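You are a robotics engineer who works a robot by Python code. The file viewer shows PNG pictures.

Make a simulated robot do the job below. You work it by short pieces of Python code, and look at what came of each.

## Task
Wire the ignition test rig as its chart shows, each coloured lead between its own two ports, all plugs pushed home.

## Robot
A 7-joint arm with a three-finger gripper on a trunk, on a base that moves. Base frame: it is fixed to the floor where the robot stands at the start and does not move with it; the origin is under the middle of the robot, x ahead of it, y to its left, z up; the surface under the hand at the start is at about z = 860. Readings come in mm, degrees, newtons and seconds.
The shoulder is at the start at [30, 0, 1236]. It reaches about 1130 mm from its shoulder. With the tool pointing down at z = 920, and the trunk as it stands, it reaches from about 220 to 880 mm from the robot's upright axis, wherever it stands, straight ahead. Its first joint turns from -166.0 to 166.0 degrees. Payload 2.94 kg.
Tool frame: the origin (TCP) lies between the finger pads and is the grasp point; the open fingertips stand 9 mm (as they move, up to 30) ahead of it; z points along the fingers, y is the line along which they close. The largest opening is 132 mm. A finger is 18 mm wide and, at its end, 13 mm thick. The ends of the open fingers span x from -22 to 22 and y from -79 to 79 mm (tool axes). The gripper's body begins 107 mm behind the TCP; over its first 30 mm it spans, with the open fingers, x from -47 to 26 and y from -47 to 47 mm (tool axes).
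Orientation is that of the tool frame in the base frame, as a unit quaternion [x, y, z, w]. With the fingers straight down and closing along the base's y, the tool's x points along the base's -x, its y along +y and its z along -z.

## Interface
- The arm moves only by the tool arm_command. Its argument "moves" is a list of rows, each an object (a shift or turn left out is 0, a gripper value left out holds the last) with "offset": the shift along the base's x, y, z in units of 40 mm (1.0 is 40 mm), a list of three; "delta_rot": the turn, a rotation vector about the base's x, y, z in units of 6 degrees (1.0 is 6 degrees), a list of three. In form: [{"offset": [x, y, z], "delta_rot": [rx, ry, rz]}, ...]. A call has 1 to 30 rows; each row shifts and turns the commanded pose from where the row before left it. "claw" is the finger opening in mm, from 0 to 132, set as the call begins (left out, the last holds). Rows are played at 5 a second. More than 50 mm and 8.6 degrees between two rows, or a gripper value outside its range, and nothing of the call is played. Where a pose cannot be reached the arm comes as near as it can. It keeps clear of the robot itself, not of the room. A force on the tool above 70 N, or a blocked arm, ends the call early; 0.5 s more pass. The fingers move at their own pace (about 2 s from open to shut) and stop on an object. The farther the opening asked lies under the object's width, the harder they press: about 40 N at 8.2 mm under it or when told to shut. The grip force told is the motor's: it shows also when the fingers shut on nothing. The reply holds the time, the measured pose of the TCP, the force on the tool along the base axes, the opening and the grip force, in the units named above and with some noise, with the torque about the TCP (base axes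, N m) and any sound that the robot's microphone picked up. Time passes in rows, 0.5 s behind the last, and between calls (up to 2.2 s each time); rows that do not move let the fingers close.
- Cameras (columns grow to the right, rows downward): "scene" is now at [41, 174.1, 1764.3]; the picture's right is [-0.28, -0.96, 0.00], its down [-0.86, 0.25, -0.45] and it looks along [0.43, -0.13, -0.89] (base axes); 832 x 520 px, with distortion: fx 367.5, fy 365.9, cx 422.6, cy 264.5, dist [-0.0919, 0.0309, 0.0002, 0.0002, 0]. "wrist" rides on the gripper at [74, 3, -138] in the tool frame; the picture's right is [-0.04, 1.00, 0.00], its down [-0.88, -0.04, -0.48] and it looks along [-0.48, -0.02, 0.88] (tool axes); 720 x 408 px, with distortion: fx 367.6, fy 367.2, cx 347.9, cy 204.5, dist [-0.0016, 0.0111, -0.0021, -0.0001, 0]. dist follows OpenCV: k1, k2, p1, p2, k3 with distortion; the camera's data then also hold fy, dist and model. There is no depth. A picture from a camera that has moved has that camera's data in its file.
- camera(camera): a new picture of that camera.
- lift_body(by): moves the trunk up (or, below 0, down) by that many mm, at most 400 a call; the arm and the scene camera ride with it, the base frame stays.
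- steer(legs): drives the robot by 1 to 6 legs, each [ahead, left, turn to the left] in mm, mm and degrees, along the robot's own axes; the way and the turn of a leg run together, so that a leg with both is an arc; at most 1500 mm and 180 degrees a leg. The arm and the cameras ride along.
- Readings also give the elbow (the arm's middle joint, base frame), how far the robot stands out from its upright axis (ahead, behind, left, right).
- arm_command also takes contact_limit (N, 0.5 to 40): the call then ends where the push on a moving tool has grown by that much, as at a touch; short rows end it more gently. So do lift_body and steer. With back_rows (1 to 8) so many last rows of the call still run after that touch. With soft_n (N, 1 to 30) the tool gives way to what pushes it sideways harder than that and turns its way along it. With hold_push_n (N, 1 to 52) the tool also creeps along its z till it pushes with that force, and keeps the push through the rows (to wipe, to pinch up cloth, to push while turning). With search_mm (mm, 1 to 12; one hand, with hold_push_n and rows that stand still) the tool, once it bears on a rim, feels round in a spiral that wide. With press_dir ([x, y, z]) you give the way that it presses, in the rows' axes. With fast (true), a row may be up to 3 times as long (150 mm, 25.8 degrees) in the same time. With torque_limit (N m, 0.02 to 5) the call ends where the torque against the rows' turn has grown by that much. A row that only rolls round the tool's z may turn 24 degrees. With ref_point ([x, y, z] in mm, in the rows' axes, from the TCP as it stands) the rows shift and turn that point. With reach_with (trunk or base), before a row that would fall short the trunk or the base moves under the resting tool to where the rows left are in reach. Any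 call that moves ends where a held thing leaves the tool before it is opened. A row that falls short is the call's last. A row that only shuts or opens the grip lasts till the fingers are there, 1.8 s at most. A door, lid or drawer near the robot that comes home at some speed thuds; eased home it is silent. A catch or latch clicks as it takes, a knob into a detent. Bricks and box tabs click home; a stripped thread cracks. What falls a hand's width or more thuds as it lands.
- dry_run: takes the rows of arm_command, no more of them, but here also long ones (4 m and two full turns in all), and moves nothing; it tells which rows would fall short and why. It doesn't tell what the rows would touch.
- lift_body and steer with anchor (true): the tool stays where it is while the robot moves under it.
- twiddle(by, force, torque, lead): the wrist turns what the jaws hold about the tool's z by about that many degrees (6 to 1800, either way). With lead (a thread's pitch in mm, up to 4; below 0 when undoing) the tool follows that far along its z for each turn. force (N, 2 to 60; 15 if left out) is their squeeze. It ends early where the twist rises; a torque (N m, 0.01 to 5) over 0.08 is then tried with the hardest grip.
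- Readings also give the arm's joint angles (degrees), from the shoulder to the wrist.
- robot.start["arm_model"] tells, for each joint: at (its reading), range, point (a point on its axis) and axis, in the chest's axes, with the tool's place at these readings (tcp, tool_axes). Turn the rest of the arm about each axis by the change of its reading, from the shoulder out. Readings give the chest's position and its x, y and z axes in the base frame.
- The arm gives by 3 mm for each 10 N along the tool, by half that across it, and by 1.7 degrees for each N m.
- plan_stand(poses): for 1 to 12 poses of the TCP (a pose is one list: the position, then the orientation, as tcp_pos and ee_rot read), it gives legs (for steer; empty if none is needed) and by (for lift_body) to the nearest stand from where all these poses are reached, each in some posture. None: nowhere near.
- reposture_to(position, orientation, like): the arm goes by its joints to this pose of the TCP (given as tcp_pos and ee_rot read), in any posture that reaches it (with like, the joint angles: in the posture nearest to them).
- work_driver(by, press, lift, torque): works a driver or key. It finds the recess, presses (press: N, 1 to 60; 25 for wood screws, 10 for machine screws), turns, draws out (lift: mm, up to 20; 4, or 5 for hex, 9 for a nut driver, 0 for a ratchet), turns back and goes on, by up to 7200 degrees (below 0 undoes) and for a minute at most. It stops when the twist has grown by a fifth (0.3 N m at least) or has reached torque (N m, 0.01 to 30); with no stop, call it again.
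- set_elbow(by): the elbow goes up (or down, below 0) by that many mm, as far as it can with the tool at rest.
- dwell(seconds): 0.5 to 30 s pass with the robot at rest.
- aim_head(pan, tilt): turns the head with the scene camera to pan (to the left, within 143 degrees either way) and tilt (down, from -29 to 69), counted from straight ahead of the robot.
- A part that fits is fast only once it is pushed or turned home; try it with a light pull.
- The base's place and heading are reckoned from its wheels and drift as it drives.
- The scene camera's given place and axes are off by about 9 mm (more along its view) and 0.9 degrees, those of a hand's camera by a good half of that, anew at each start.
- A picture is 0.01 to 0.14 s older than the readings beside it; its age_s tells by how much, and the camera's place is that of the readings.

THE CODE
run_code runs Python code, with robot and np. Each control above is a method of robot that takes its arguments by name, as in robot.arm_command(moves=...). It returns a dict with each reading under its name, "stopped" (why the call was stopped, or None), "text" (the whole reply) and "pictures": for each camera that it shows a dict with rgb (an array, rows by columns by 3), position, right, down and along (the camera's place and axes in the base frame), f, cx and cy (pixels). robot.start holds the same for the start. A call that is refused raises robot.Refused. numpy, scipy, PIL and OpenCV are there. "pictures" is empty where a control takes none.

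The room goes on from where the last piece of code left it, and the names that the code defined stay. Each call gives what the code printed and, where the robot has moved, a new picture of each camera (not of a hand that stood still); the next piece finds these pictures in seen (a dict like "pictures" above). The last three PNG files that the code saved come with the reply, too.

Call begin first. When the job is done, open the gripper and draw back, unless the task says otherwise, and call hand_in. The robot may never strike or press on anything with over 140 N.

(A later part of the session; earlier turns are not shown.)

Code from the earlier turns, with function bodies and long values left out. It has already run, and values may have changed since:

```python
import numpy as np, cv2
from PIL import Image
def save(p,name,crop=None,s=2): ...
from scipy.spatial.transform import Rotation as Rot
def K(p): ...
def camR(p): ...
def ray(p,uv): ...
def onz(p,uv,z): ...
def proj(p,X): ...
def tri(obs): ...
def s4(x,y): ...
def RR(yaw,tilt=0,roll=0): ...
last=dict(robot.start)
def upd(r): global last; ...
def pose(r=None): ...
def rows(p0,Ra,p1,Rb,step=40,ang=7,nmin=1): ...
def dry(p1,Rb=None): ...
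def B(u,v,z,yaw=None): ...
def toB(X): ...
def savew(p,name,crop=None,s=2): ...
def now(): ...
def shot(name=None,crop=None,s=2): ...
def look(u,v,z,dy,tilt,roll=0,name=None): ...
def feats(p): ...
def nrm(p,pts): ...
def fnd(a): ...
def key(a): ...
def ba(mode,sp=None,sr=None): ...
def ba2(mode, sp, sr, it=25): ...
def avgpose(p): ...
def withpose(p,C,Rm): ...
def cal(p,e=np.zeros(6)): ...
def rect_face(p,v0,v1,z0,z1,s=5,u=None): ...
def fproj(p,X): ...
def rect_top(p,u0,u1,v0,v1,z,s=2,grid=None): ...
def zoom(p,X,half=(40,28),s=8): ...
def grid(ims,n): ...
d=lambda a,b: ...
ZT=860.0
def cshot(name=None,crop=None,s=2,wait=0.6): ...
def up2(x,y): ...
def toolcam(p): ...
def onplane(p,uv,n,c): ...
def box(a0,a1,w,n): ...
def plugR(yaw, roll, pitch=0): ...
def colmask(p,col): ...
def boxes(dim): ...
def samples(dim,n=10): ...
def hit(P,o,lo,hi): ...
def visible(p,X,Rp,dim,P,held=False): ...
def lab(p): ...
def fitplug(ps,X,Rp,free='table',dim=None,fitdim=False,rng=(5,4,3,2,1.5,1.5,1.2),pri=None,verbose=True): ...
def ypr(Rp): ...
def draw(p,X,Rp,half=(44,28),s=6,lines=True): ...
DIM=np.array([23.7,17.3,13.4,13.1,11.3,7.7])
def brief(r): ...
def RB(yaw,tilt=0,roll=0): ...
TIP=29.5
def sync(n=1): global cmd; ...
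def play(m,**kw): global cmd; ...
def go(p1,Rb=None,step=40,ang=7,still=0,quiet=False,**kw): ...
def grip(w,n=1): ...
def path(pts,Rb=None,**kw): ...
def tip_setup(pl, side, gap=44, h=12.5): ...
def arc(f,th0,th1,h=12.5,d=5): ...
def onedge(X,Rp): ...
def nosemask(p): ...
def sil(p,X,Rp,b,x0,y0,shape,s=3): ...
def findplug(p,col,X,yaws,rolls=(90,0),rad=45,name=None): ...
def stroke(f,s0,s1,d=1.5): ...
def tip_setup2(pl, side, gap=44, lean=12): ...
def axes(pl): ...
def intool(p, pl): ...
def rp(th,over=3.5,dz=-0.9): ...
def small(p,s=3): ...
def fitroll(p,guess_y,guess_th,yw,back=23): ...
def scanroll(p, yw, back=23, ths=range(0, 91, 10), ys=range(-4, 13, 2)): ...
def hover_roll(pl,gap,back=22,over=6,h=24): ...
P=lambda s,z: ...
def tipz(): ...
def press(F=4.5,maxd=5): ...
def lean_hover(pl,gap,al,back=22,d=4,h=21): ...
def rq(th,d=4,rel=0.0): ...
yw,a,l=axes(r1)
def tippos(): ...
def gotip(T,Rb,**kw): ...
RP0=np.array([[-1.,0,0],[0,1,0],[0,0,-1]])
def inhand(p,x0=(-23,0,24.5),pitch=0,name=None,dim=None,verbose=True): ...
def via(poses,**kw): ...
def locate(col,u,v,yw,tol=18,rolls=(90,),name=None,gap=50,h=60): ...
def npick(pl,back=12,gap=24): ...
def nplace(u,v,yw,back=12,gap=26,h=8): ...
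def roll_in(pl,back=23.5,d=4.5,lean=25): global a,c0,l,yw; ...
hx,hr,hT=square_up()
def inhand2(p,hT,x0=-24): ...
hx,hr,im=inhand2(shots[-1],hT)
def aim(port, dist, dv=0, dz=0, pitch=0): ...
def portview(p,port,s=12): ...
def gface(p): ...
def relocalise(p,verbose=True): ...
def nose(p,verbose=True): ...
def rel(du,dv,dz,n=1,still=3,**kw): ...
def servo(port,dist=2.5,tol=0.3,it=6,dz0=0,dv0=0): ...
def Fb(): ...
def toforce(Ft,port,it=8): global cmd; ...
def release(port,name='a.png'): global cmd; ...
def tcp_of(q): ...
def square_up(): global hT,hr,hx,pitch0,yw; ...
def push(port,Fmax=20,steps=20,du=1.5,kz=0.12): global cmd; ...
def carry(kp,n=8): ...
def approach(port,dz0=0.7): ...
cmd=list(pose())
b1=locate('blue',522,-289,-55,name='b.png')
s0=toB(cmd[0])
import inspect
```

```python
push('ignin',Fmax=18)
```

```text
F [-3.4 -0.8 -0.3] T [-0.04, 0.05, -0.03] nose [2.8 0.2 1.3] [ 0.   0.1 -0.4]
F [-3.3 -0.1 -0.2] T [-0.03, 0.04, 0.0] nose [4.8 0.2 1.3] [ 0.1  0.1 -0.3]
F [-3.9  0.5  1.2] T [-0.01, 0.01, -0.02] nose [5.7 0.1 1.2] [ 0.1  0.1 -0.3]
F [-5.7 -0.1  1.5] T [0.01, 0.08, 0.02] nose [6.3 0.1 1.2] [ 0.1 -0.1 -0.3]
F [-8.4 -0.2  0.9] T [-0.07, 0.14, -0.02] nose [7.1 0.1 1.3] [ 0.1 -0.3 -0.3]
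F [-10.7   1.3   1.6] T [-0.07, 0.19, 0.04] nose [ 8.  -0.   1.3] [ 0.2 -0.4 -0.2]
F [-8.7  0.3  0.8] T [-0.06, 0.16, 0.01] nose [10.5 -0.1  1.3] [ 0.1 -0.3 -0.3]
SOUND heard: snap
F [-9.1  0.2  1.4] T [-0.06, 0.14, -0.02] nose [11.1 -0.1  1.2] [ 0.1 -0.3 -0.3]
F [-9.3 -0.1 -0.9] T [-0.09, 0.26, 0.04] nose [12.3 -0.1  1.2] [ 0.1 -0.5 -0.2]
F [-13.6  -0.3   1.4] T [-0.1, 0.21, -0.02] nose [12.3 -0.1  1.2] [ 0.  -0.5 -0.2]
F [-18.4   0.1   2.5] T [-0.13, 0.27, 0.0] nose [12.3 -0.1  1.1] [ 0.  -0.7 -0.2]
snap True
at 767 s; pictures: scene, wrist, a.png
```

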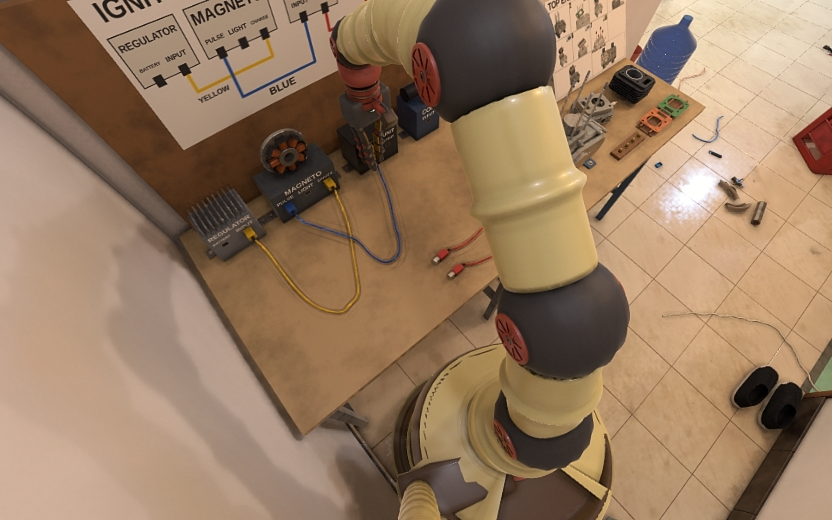

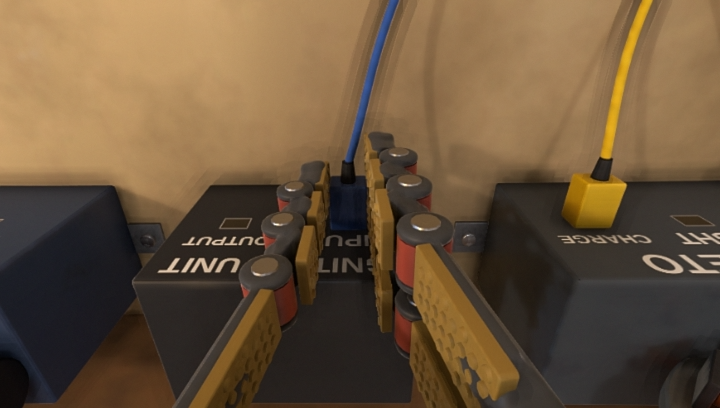

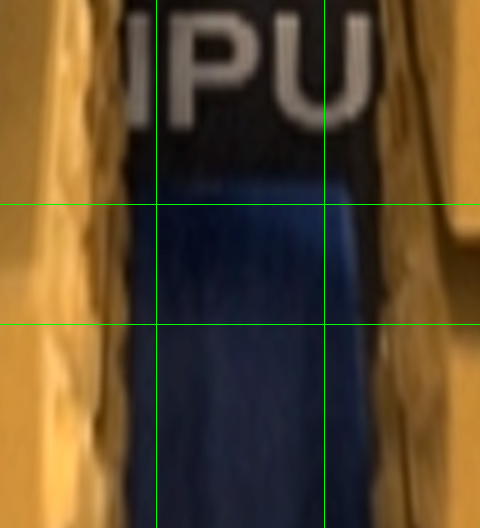

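```python
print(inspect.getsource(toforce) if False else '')
release('ignin')
```

```text
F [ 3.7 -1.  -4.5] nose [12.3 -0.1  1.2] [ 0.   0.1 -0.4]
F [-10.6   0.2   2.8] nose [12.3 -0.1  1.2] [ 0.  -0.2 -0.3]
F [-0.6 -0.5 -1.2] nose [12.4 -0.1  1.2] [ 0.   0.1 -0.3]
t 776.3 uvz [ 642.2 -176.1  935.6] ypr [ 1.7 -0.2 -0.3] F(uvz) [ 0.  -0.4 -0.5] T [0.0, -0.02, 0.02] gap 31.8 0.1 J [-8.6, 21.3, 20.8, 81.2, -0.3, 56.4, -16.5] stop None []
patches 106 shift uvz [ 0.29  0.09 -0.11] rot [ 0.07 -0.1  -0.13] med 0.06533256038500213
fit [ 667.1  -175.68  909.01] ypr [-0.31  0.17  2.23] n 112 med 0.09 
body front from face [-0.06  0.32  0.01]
at 782 s; pictures: scene, wrist, a.png, b.png
```

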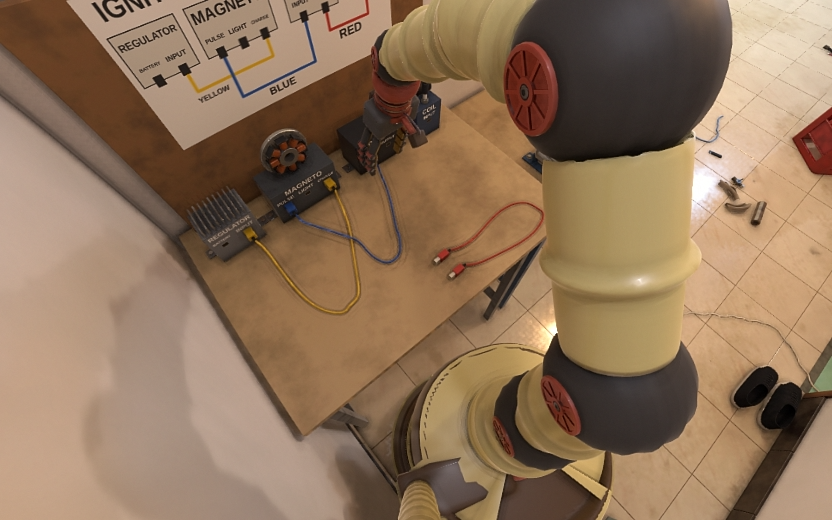

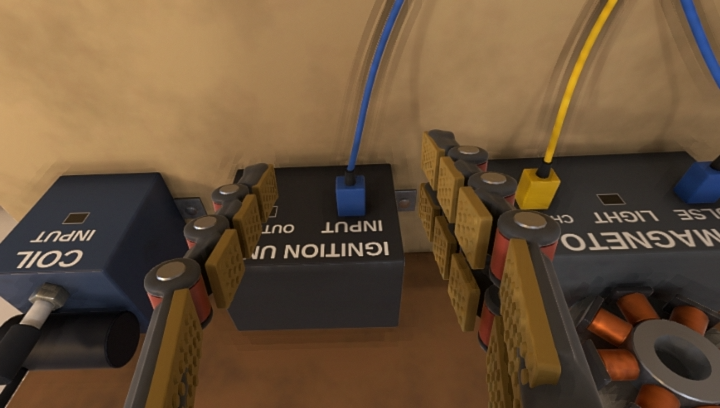

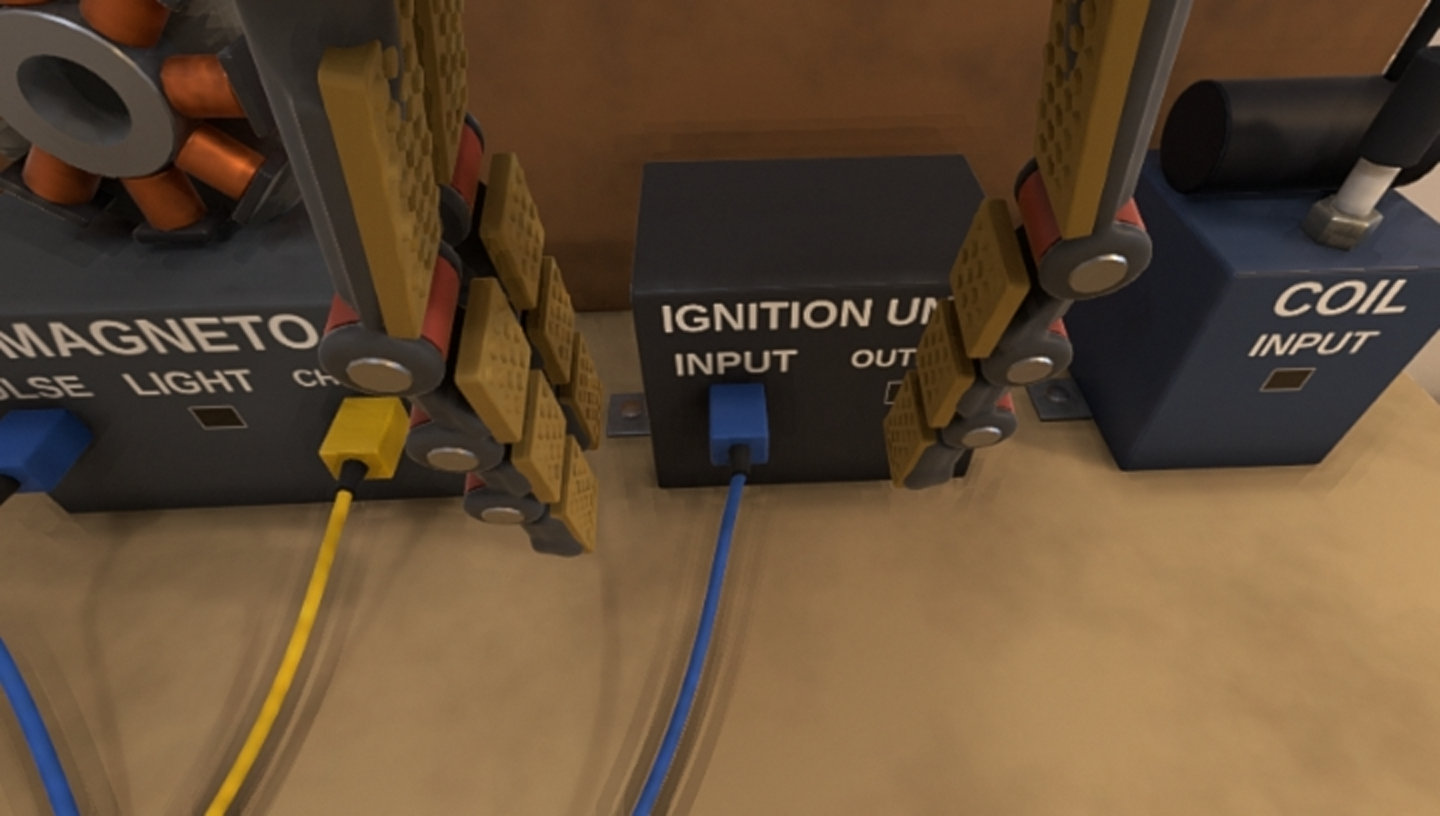

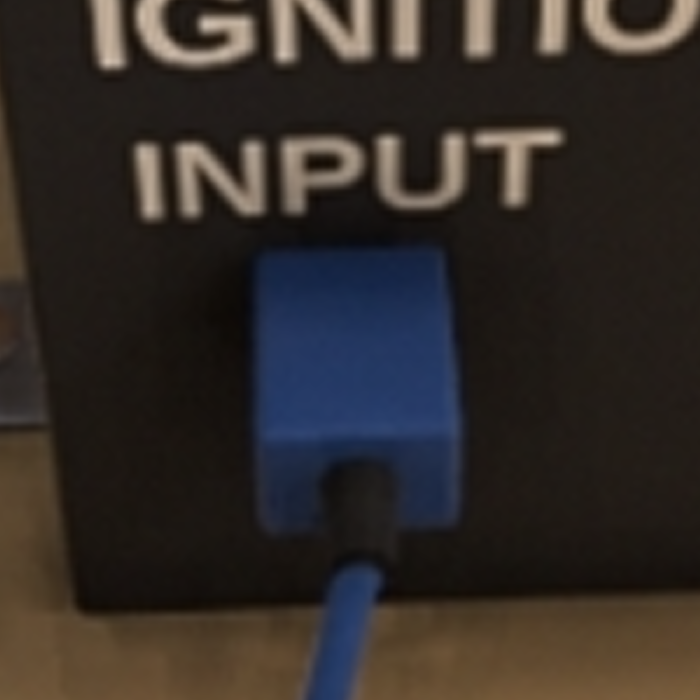

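```python
go(B(560,-190,1040),RB(0,0),quiet=True); grip(132,1)
go(B(430,-240,1120),RB(0,-12),still=2)
p=cshot('a.png')
im=rect_top(p,240,690,-480,20,ZT+4,2,50)
Image.fromarray(im).save('b.png') if isinstance(im,np.ndarray) else im.save('b.png')
```

```text
t 785.7 uvz [ 429.2 -238.7 1119.6] ypr [ -0.1 -12.    0. ] F(uvz) [-0.6 -0.1  0.4] T [0.01, 0.03, 0.01] gap 132.3 0.2 J [3.1, 0.3, 15.4, 93.4, -5.3, 81.5, -25.2] stop None []
at 786 s; pictures: scene, wrist, a.png, b.png
```

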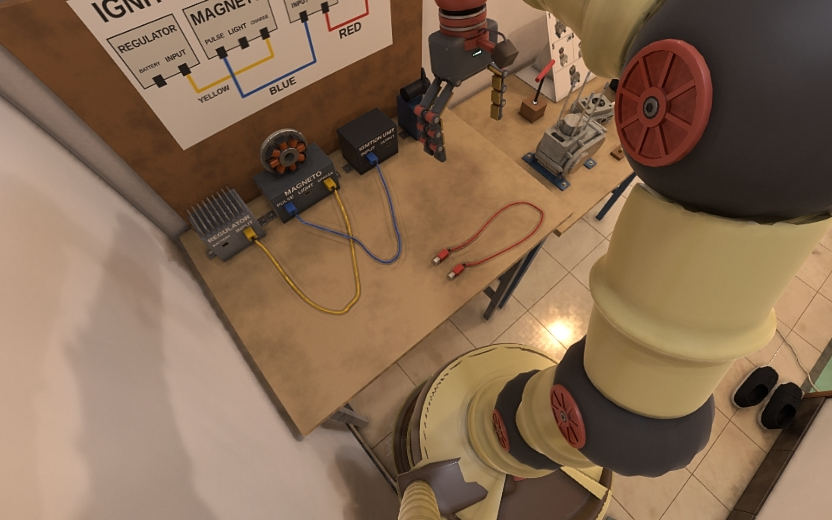

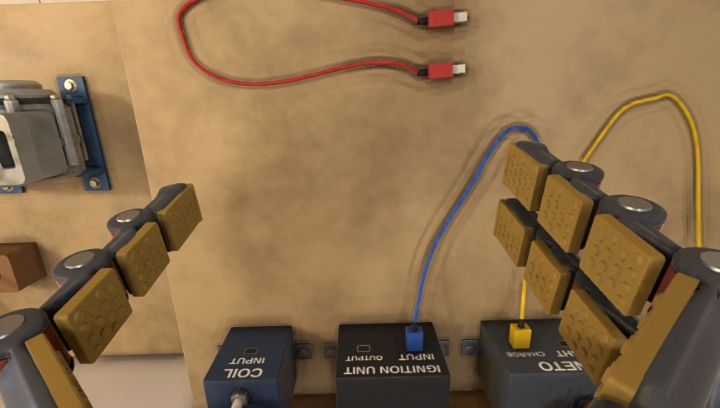

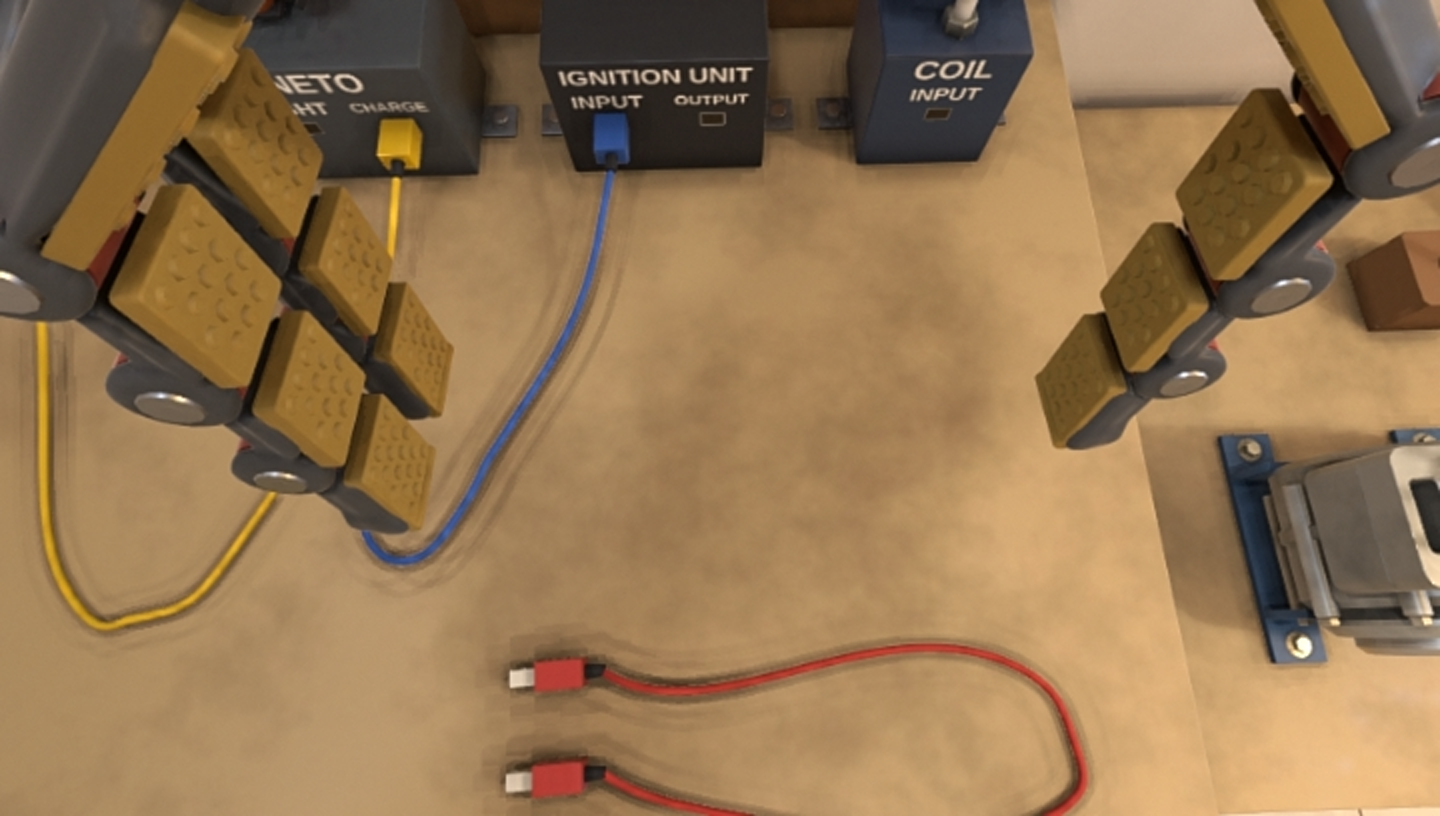

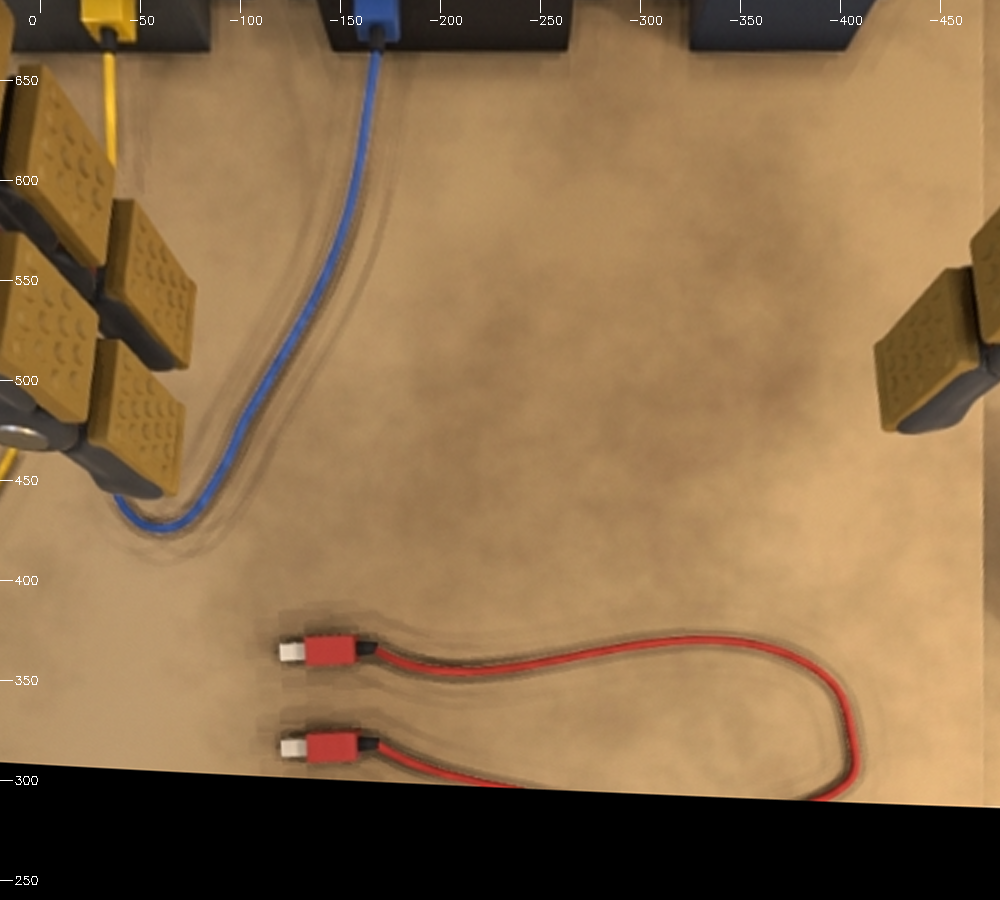

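```python
grip(50,1)
go(B(380,-170,1020),RB(60),quiet=True)
pl=locate('red',365,-134,90,name='a.png'); brief(last)
```

```text
[(-404, 90)]
fit [ 365.35 -135.6   868.6 ] ypr [92.63  0.   90.  ] n 132 med 0.08 
t 792.3 uvz [ 365.  -156.1  949.4] ypr [89.9  0.   0.4] F(uvz) [-0.3 -0.1 -0.3] T [0.02, 0.01, 0.01] gap 50.4 0.1 J [-0.2, -14.2, 28.8, 119.9, 0.0, 45.8, -113.2] stop None []
at 792 s; pictures: scene, wrist, a.png
```

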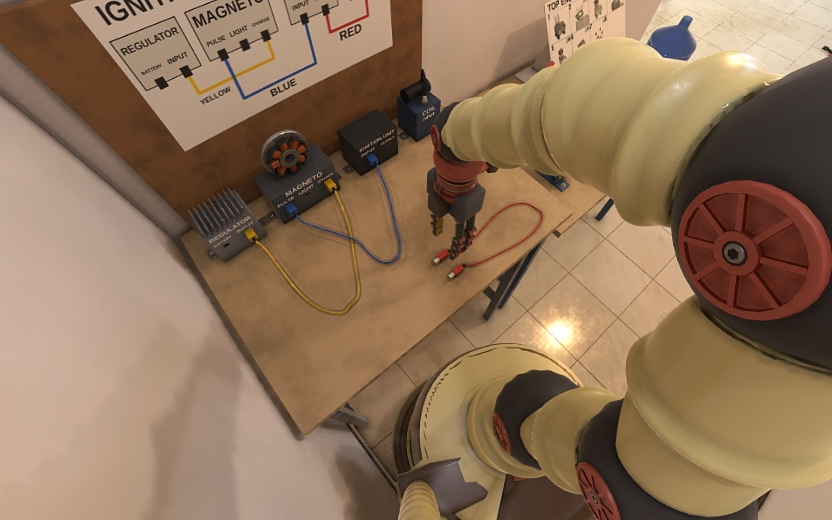

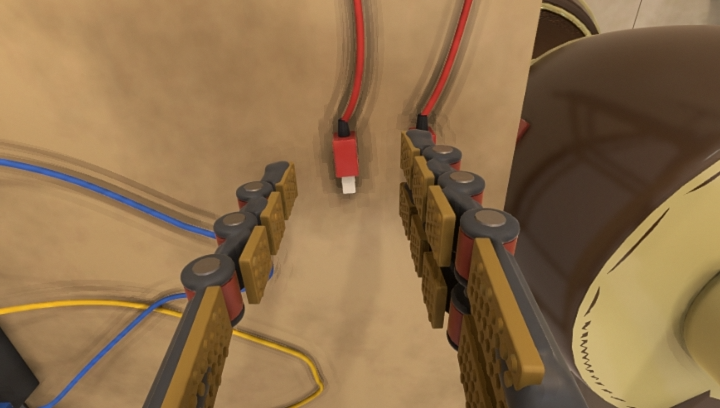

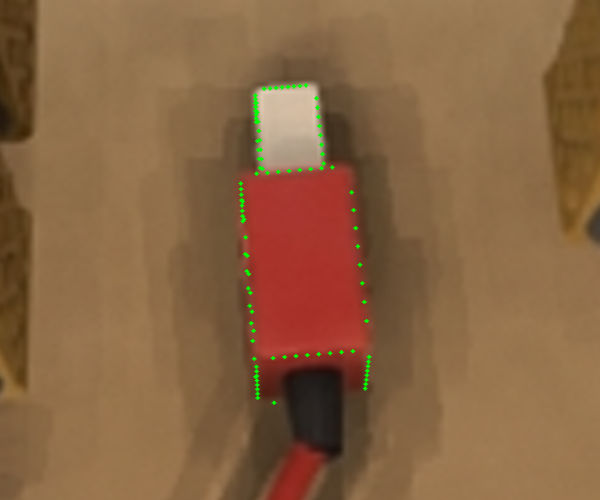

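```python
npick(pl)
nplace(440,-215,60)
pl=locate('red',440,-215,60,name='a.png'); brief(last)
```

```text
t 797.0 uvz [ 367.8 -146.5  891.3] ypr [92.5  0.1  0.3] F(uvz) [-0.3 -0.1  0.4] T [-0.01, 0.02, -0.02] gap 14.2 19.5 J [-1.6, -10.7, 33.4, 120.4, 0.1, 37.1, -114.5] stop None []
t 801.1 uvz [ 433.4 -225.2  891.9] ypr [60.2  0.  -0.3] F(uvz) [-0.4 -1.   0.2] T [0.02, 0.03, -0.02] gap 14.2 19.1 J [4.4, 0.0, 31.6, 107.8, 0.1, 40.1, -88.1] stop None []
[(-404, 90)]
fit [ 440.06 -216.15  868.6 ] ypr [60.5 -0.  90. ] n 125 med 0.11 
t 806.2 uvz [ 429.  -234.7  950.7] ypr [59.7 -0.   0.2] F(uvz) [ 0.4 -0.1 -0.2] T [0.02, 0.02, -0.01] gap 50.3 0.2 J [5.6, -3.0, 27.9, 107.0, 0.1, 48.0, -88.9] stop None []
at 806 s; pictures: scene, wrist, a.png
```

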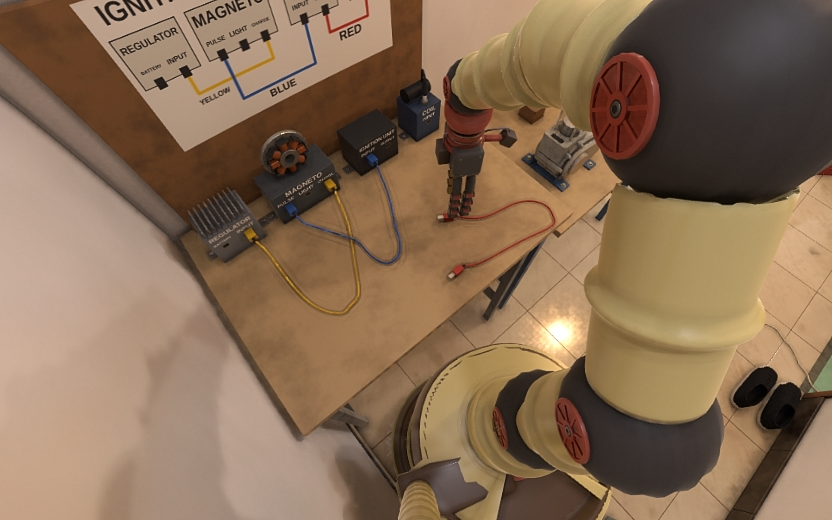

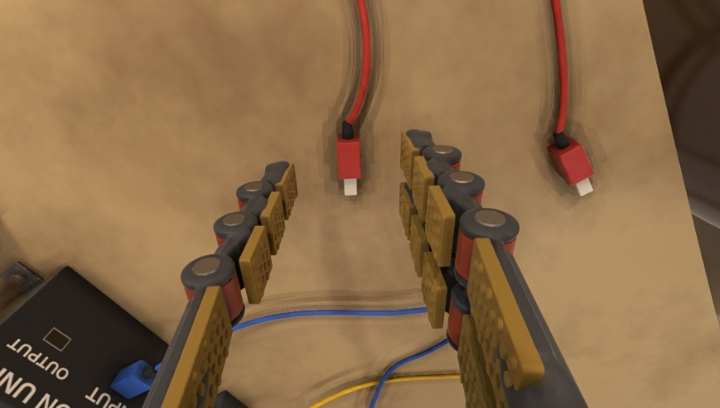

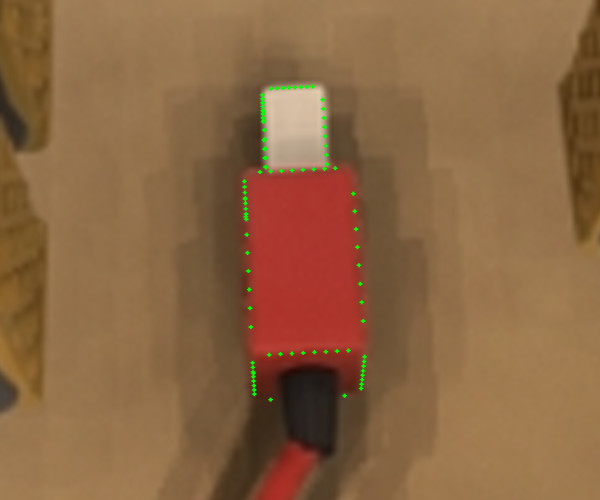

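```python
roll_in(pl,back=24.5); brief(last)
```

```text
fit [ 439.26 -215.37  868.6 ] ypr [60.35 -0.   90.  ] n 112 med 0.15 
corr [-1.57  1.32  0.  ] edge h 19.389364903204864
t 816.0 uvz [ 444.6 -246.7  899.5] ypr [60.4  0.1 25. ] F(uvz) [0.6 0.  3.6] T [0.06, 0.06, -0.01] gap 20.1 0.2 J [6.1, 19.1, 24.9, 89.8, 0.1, 71.0, -90.1] stop None []
27 [-0.7  0.4  3.6] 20.1
35 [-0.1  0.6  0.6] 20.1
41 [ 1.  -0.8  3.5] 20.1
47 [ 1.3 -0.8  2.2] 20.1
53 [ 2.2 -1.4  4.8] 20.6
t 823.9 uvz [ 431.9 -238.2  896.6] ypr [60.4  0.  24.7] F(uvz) [ 2.2 -1.4  4.8] T [0.04, -0.01, -0.01] gap 20.6 0.4 J [6.0, 17.2, 25.7, 92.0, 0.1, 69.5, -90.0] stop None []
at 824 s; pictures: scene, wrist, a.png
```

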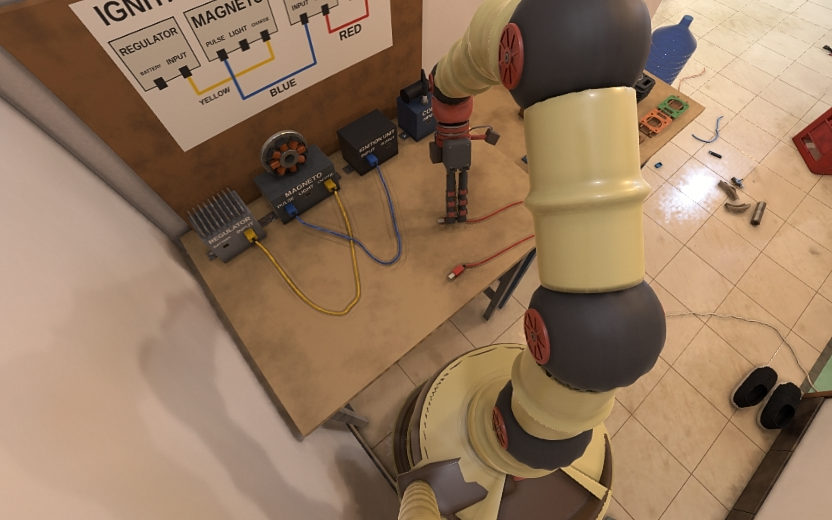

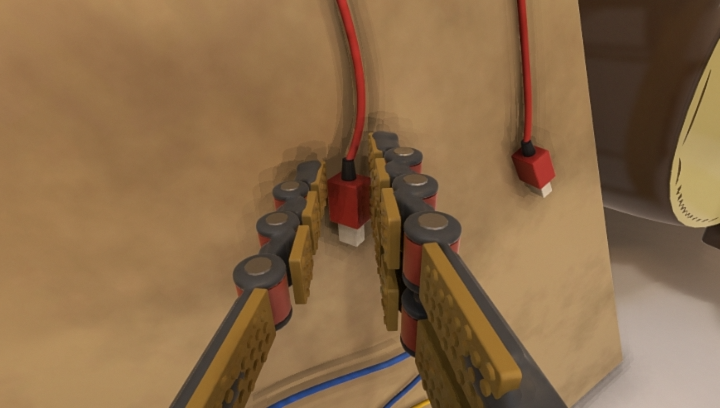

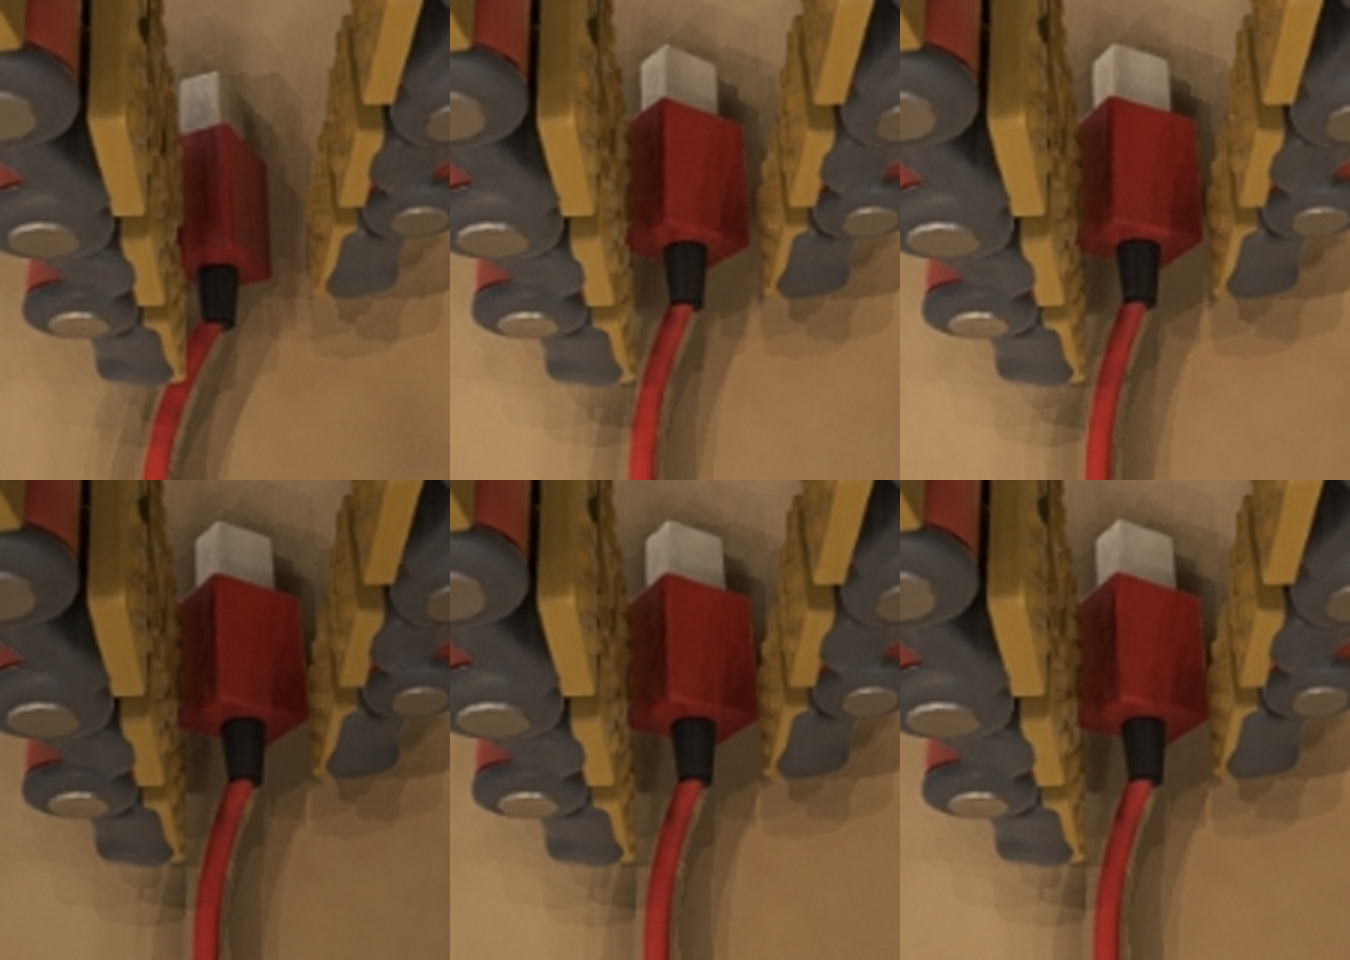

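```python
p=cshot(wait=0)
for r0 in (45,55,35):
    X0=pl[0]+l*9+[0,0,2]
    f=fitplug([p],X0,plugR(60.4,r0),'all',rng=(4,3,2,1.5,1.2),pri=lambda X,Rp:np.array([(X[2]-ZT-11)*1]))
    print(r0,'rel to hand',Rot.from_matrix(RP0.T@p['R'].T@f[1]).as_euler('ZYX',degrees=True))
Image.fromarray(draw(p,*f,half=(50,55),s=7)).save('a.png')
```

```text
fit [ 433.14 -208.3   867.72] ypr [59.71  1.9  56.15] n 131 med 0.13 
45 rel to hand [ 0.13 -2.03 31.43]
fit [ 433.13 -208.3   867.72] ypr [59.72  1.88 56.18] n 131 med 0.12 
55 rel to hand [ 0.13 -2.   31.46]
fit [ 433.61 -228.44  892.43] ypr [63.93 -7.4  26.2 ] n 110 med 0.16 
35 rel to hand [0.06 8.18 1.27]
at 824 s; pictures: a.png
```

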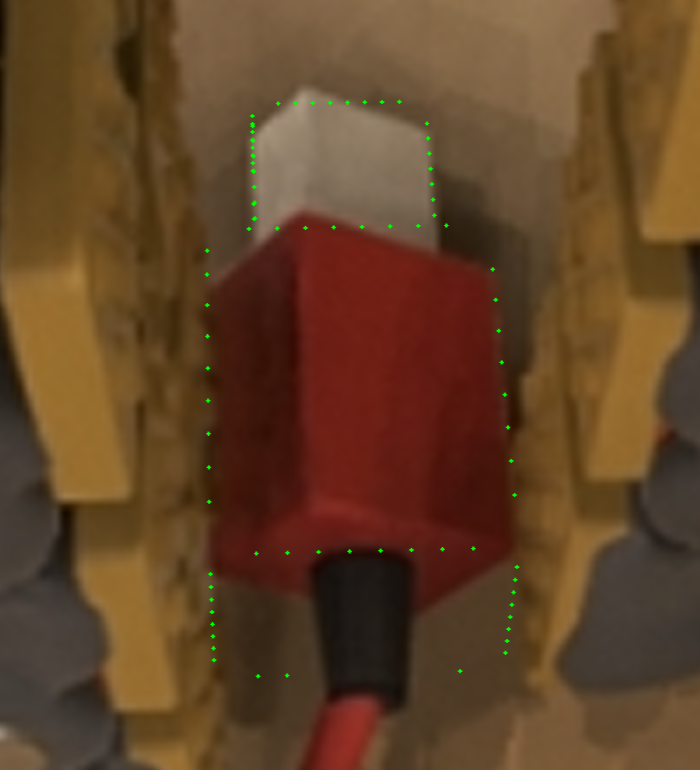

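```python
f=fitplug([p],X0,plugR(60.4,55),'all',rng=(4,3,2,1.5,1.2),pri=lambda X,Rp:np.array([(X[2]-ZT-11)*1]))
t,Rt=tcp_of(p); print(DIM)
def low(X,Rp): return min((X+Rp@np.array([-12,sy*8.6,sz*7]))[2] for sy in(-1,1) for sz in(-1,1))-ZT
f=fitplug([p],*f,'all',rng=(2,1.5,1.2),pri=lambda X,Rp:np.array([low(X,Rp)*3]))
for sy in(-1,1):
  for sz in(-1,1):
    c=f[0]+f[1]@np.array([-12,sy*8.6,sz*7]); print(sy,sz,(c-t)@Rt,c[2]-ZT)
for sy in(-1,1): print('tip',sy,(t+Rt@np.array([0,sy*10.3,TIP]))[2]-ZT)
Image.fromarray(draw(p,*f,half=(50,55),s=7)).save('a.png')
```

```text
fit [ 433.13 -208.3   867.72] ypr [59.72  1.88 56.18] n 131 med 0.12 
[23.7 17.3 13.4 13.1 11.3  7.7]
fit [ 433.14 -208.22  867.63] ypr [59.87  1.65 56.13] n 127 med 0.1 
-1 -1 [-15.15  -3.05  42.92] -3.755451832434005
-1 1 [-14.81 -10.35  30.99] 4.042671094878642
1 -1 [-14.85  11.62  33.95] 10.520715761209772
1 1 [-14.52   4.32  22.02] 18.31883868852242
tip -1 5.397689507525683
tip 1 13.995798061102505
at 824 s; pictures: a.png
```

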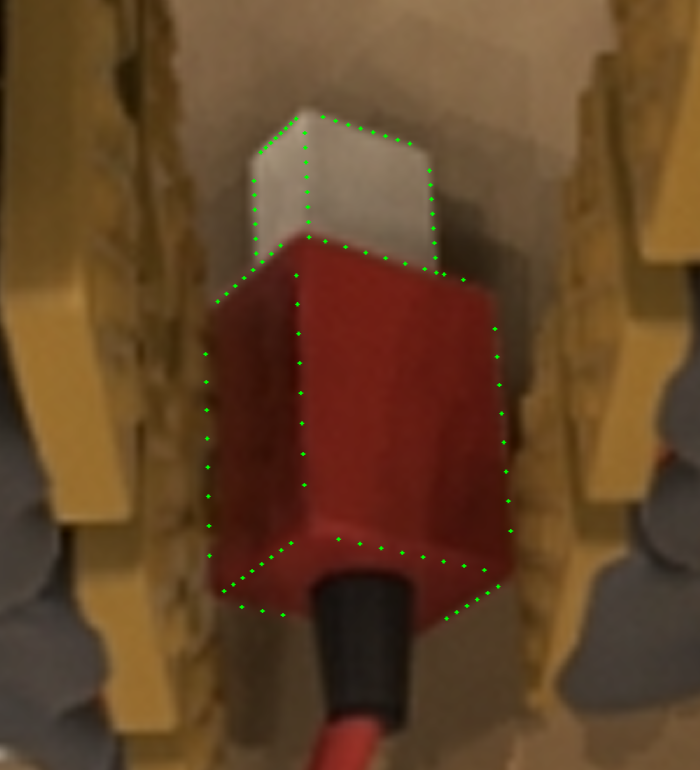

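```python
def rollfit(f,p=None):
    p=cshot(wait=0) if p is None else p
    f=fitplug([p],*f,'all',rng=(4,3,2,1.5,1.2),verbose=False)
    t,Rt=tcp_of(p)
    print('rel',Rot.from_matrix(RP0.T@p['R'].T@f[1]).as_euler('ZYX',degrees=True).round(1),'pos',((f[0]-t)@Rt).round(1),'F',toB(last['mean force']).round(1),'gap',last['finger_gap'],'tipR',((t+Rt@np.array([0,-10.3,TIP]))[2]-ZT).round(1))
    return f,p
ims=[]
zt=cmd[1][:,2]
for k in range(3):
    go(cmd[0]+zt*1.0+l*0.3,still=3,quiet=True)
    f,p=rollfit(f); ims.append(small(p))
    if last['mean force'][2]>9: break
Image.fromarray(grid(ims,3)).save('a.png')
```

```text
rel [ 0.1 -1.8 31.5] pos [-26.9   0.7  32.1] F [ 1.8 -1.7  7. ] gap 20.6 tipR 5.3
rel [ 0.1 -1.6 31.6] pos [-26.7   0.8  31.7] F [ 2.4 -2.1  9.5] gap 21.3 tipR 5.5
at 826 s; pictures: scene, wrist, a.png
```

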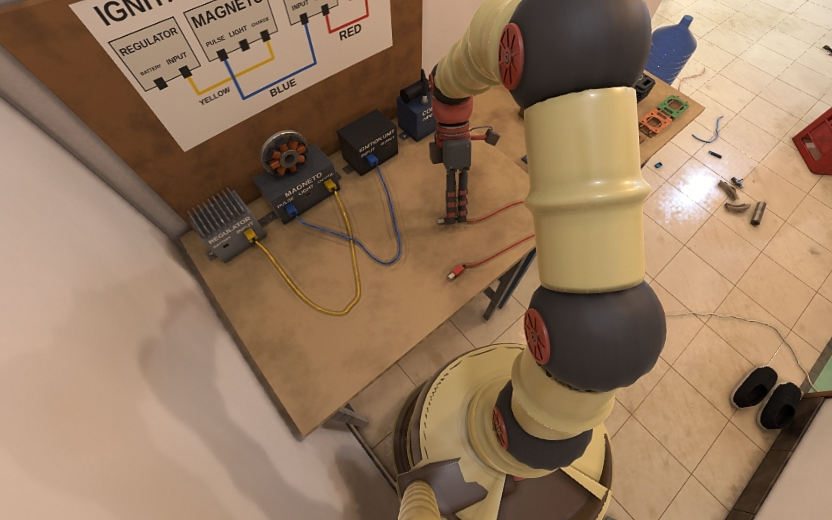

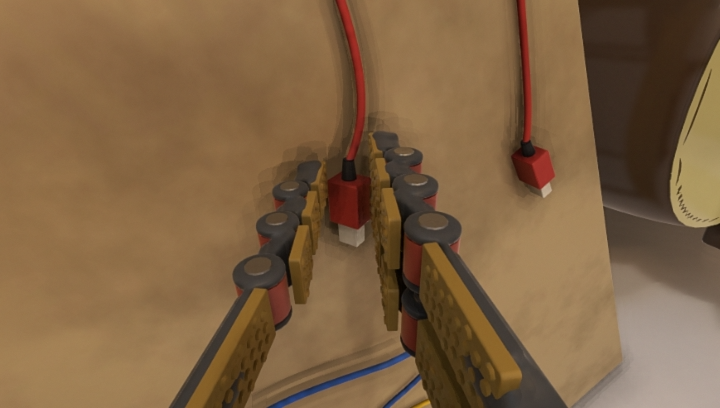

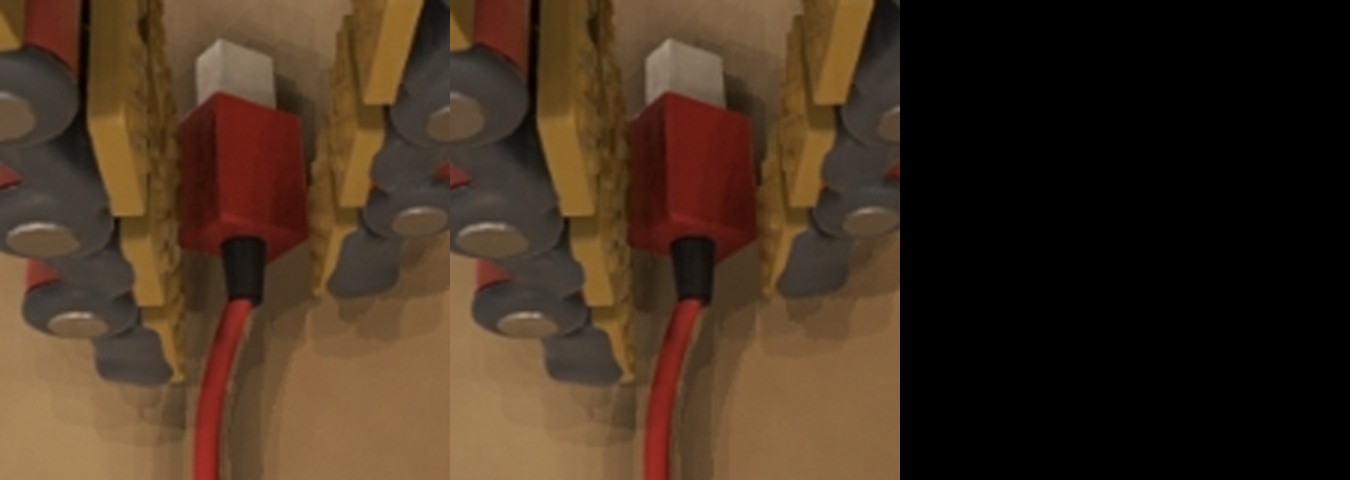

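```python
path([rq(t,4.5) for t in (53,53,47,41,35,30,25,20,15,10,5)]+[rq(5,4.5)+[0,0,z] for z in (2,5,10,16,24,32)])
go(cmd[0]+[0,0,10],still=1)
pl=locate('red',440,-212,60,name='a.png',rolls=(90,0)); brief(last)
```

```text
t 830.3 uvz [ 442.  -244.6  939.6] ypr [60.4 -0.  24.9] F(uvz) [-0.9  0.2  0.1] T [0.01, -0.01, 0.01] gap 20.3 0.0 J [6.0, 16.5, 23.1, 90.0, 0.1, 75.0, -90.0] stop None []
[(-403, 90), (-323, 0)]
fit [ 438.72 -213.9   868.6 ] ypr [61.02 -0.   90.  ] n 133 med 0.11 
t 833.5 uvz [ 428.7 -232.   949.6] ypr [60.3  0.1  0.1] F(uvz) [0.1 0.6 0.2] T [0.0, 0.02, -0.01] gap 50.6 0.1 J [5.3, -3.3, 28.3, 107.0, 0.1, 47.8, -89.0] stop None []
at 834 s; pictures: scene, wrist, a.png
```

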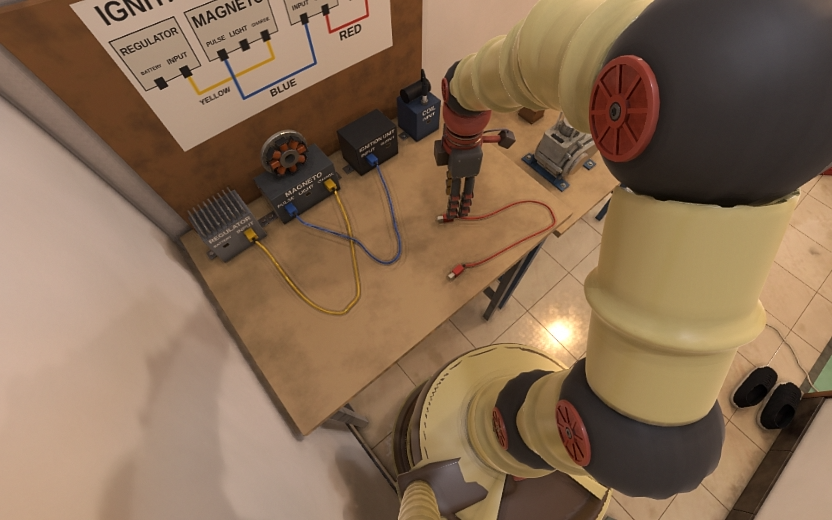

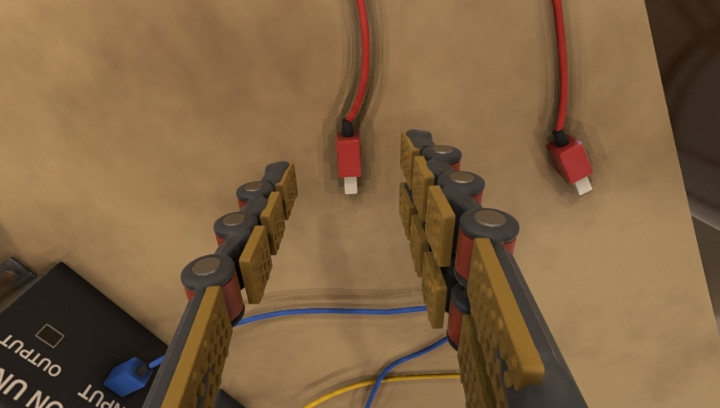

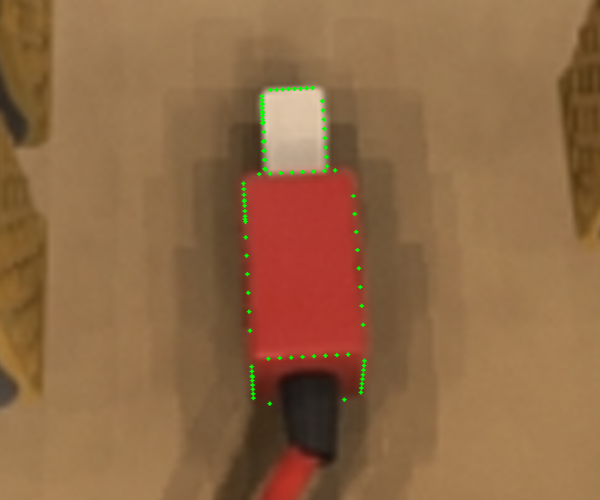

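```python
grip(24.5,1); grip(20.3,2)
pl2,p=lean_hover(pl,20.6,25,back=24.5,d=5.5)
yw,a,l=axes(pl2)
def dmeas(pl2,name=None):
    p=cshot(wait=0); f=fitplug([p],*pl2,free='table',rng=(3,2,1.5,1.2),verbose=False)
    t,Rt=tcp_of(p); edge=t+Rt@np.array([0,last['finger_gap']/2,TIP]); _,a_,l_=axes(f)
    print('plug',toB(f[0]),'d',7-(edge-f[0])@l_,'back',-(edge-f[0])@a_,'h',edge[2]-ZT,'F',toB(last['mean force']).round(1))
    if name: Image.fromarray(draw(p,*f,half=(50,55),s=7)).save(name)
    return f
dmeas(pl2,'a.png')
path([cmd[0]+[0,0,-z] for z in (1,2,3,3,3,3)]); dmeas(pl2,'b.png')
```

```text
fit [ 437.64 -212.84  868.6 ] ypr [62.07 -0.   90.  ] n 115 med 0.16 
corr [-0.62  1.21  0.  ] edge h 20.745670727539846
plug [ 439.   -213.54  868.6 ] d 4.704439152566554 back 24.156839505839045 h 20.142997948832317 F [-0.5  0.4 -0.1]
plug [ 438.64 -214.4   868.6 ] d 4.7201433375001915 back 23.881267475683963 h 17.62565563721671 F [ 0.2 -0.  -0.2]
at 841 s; pictures: scene, wrist, a.png, b.png
```

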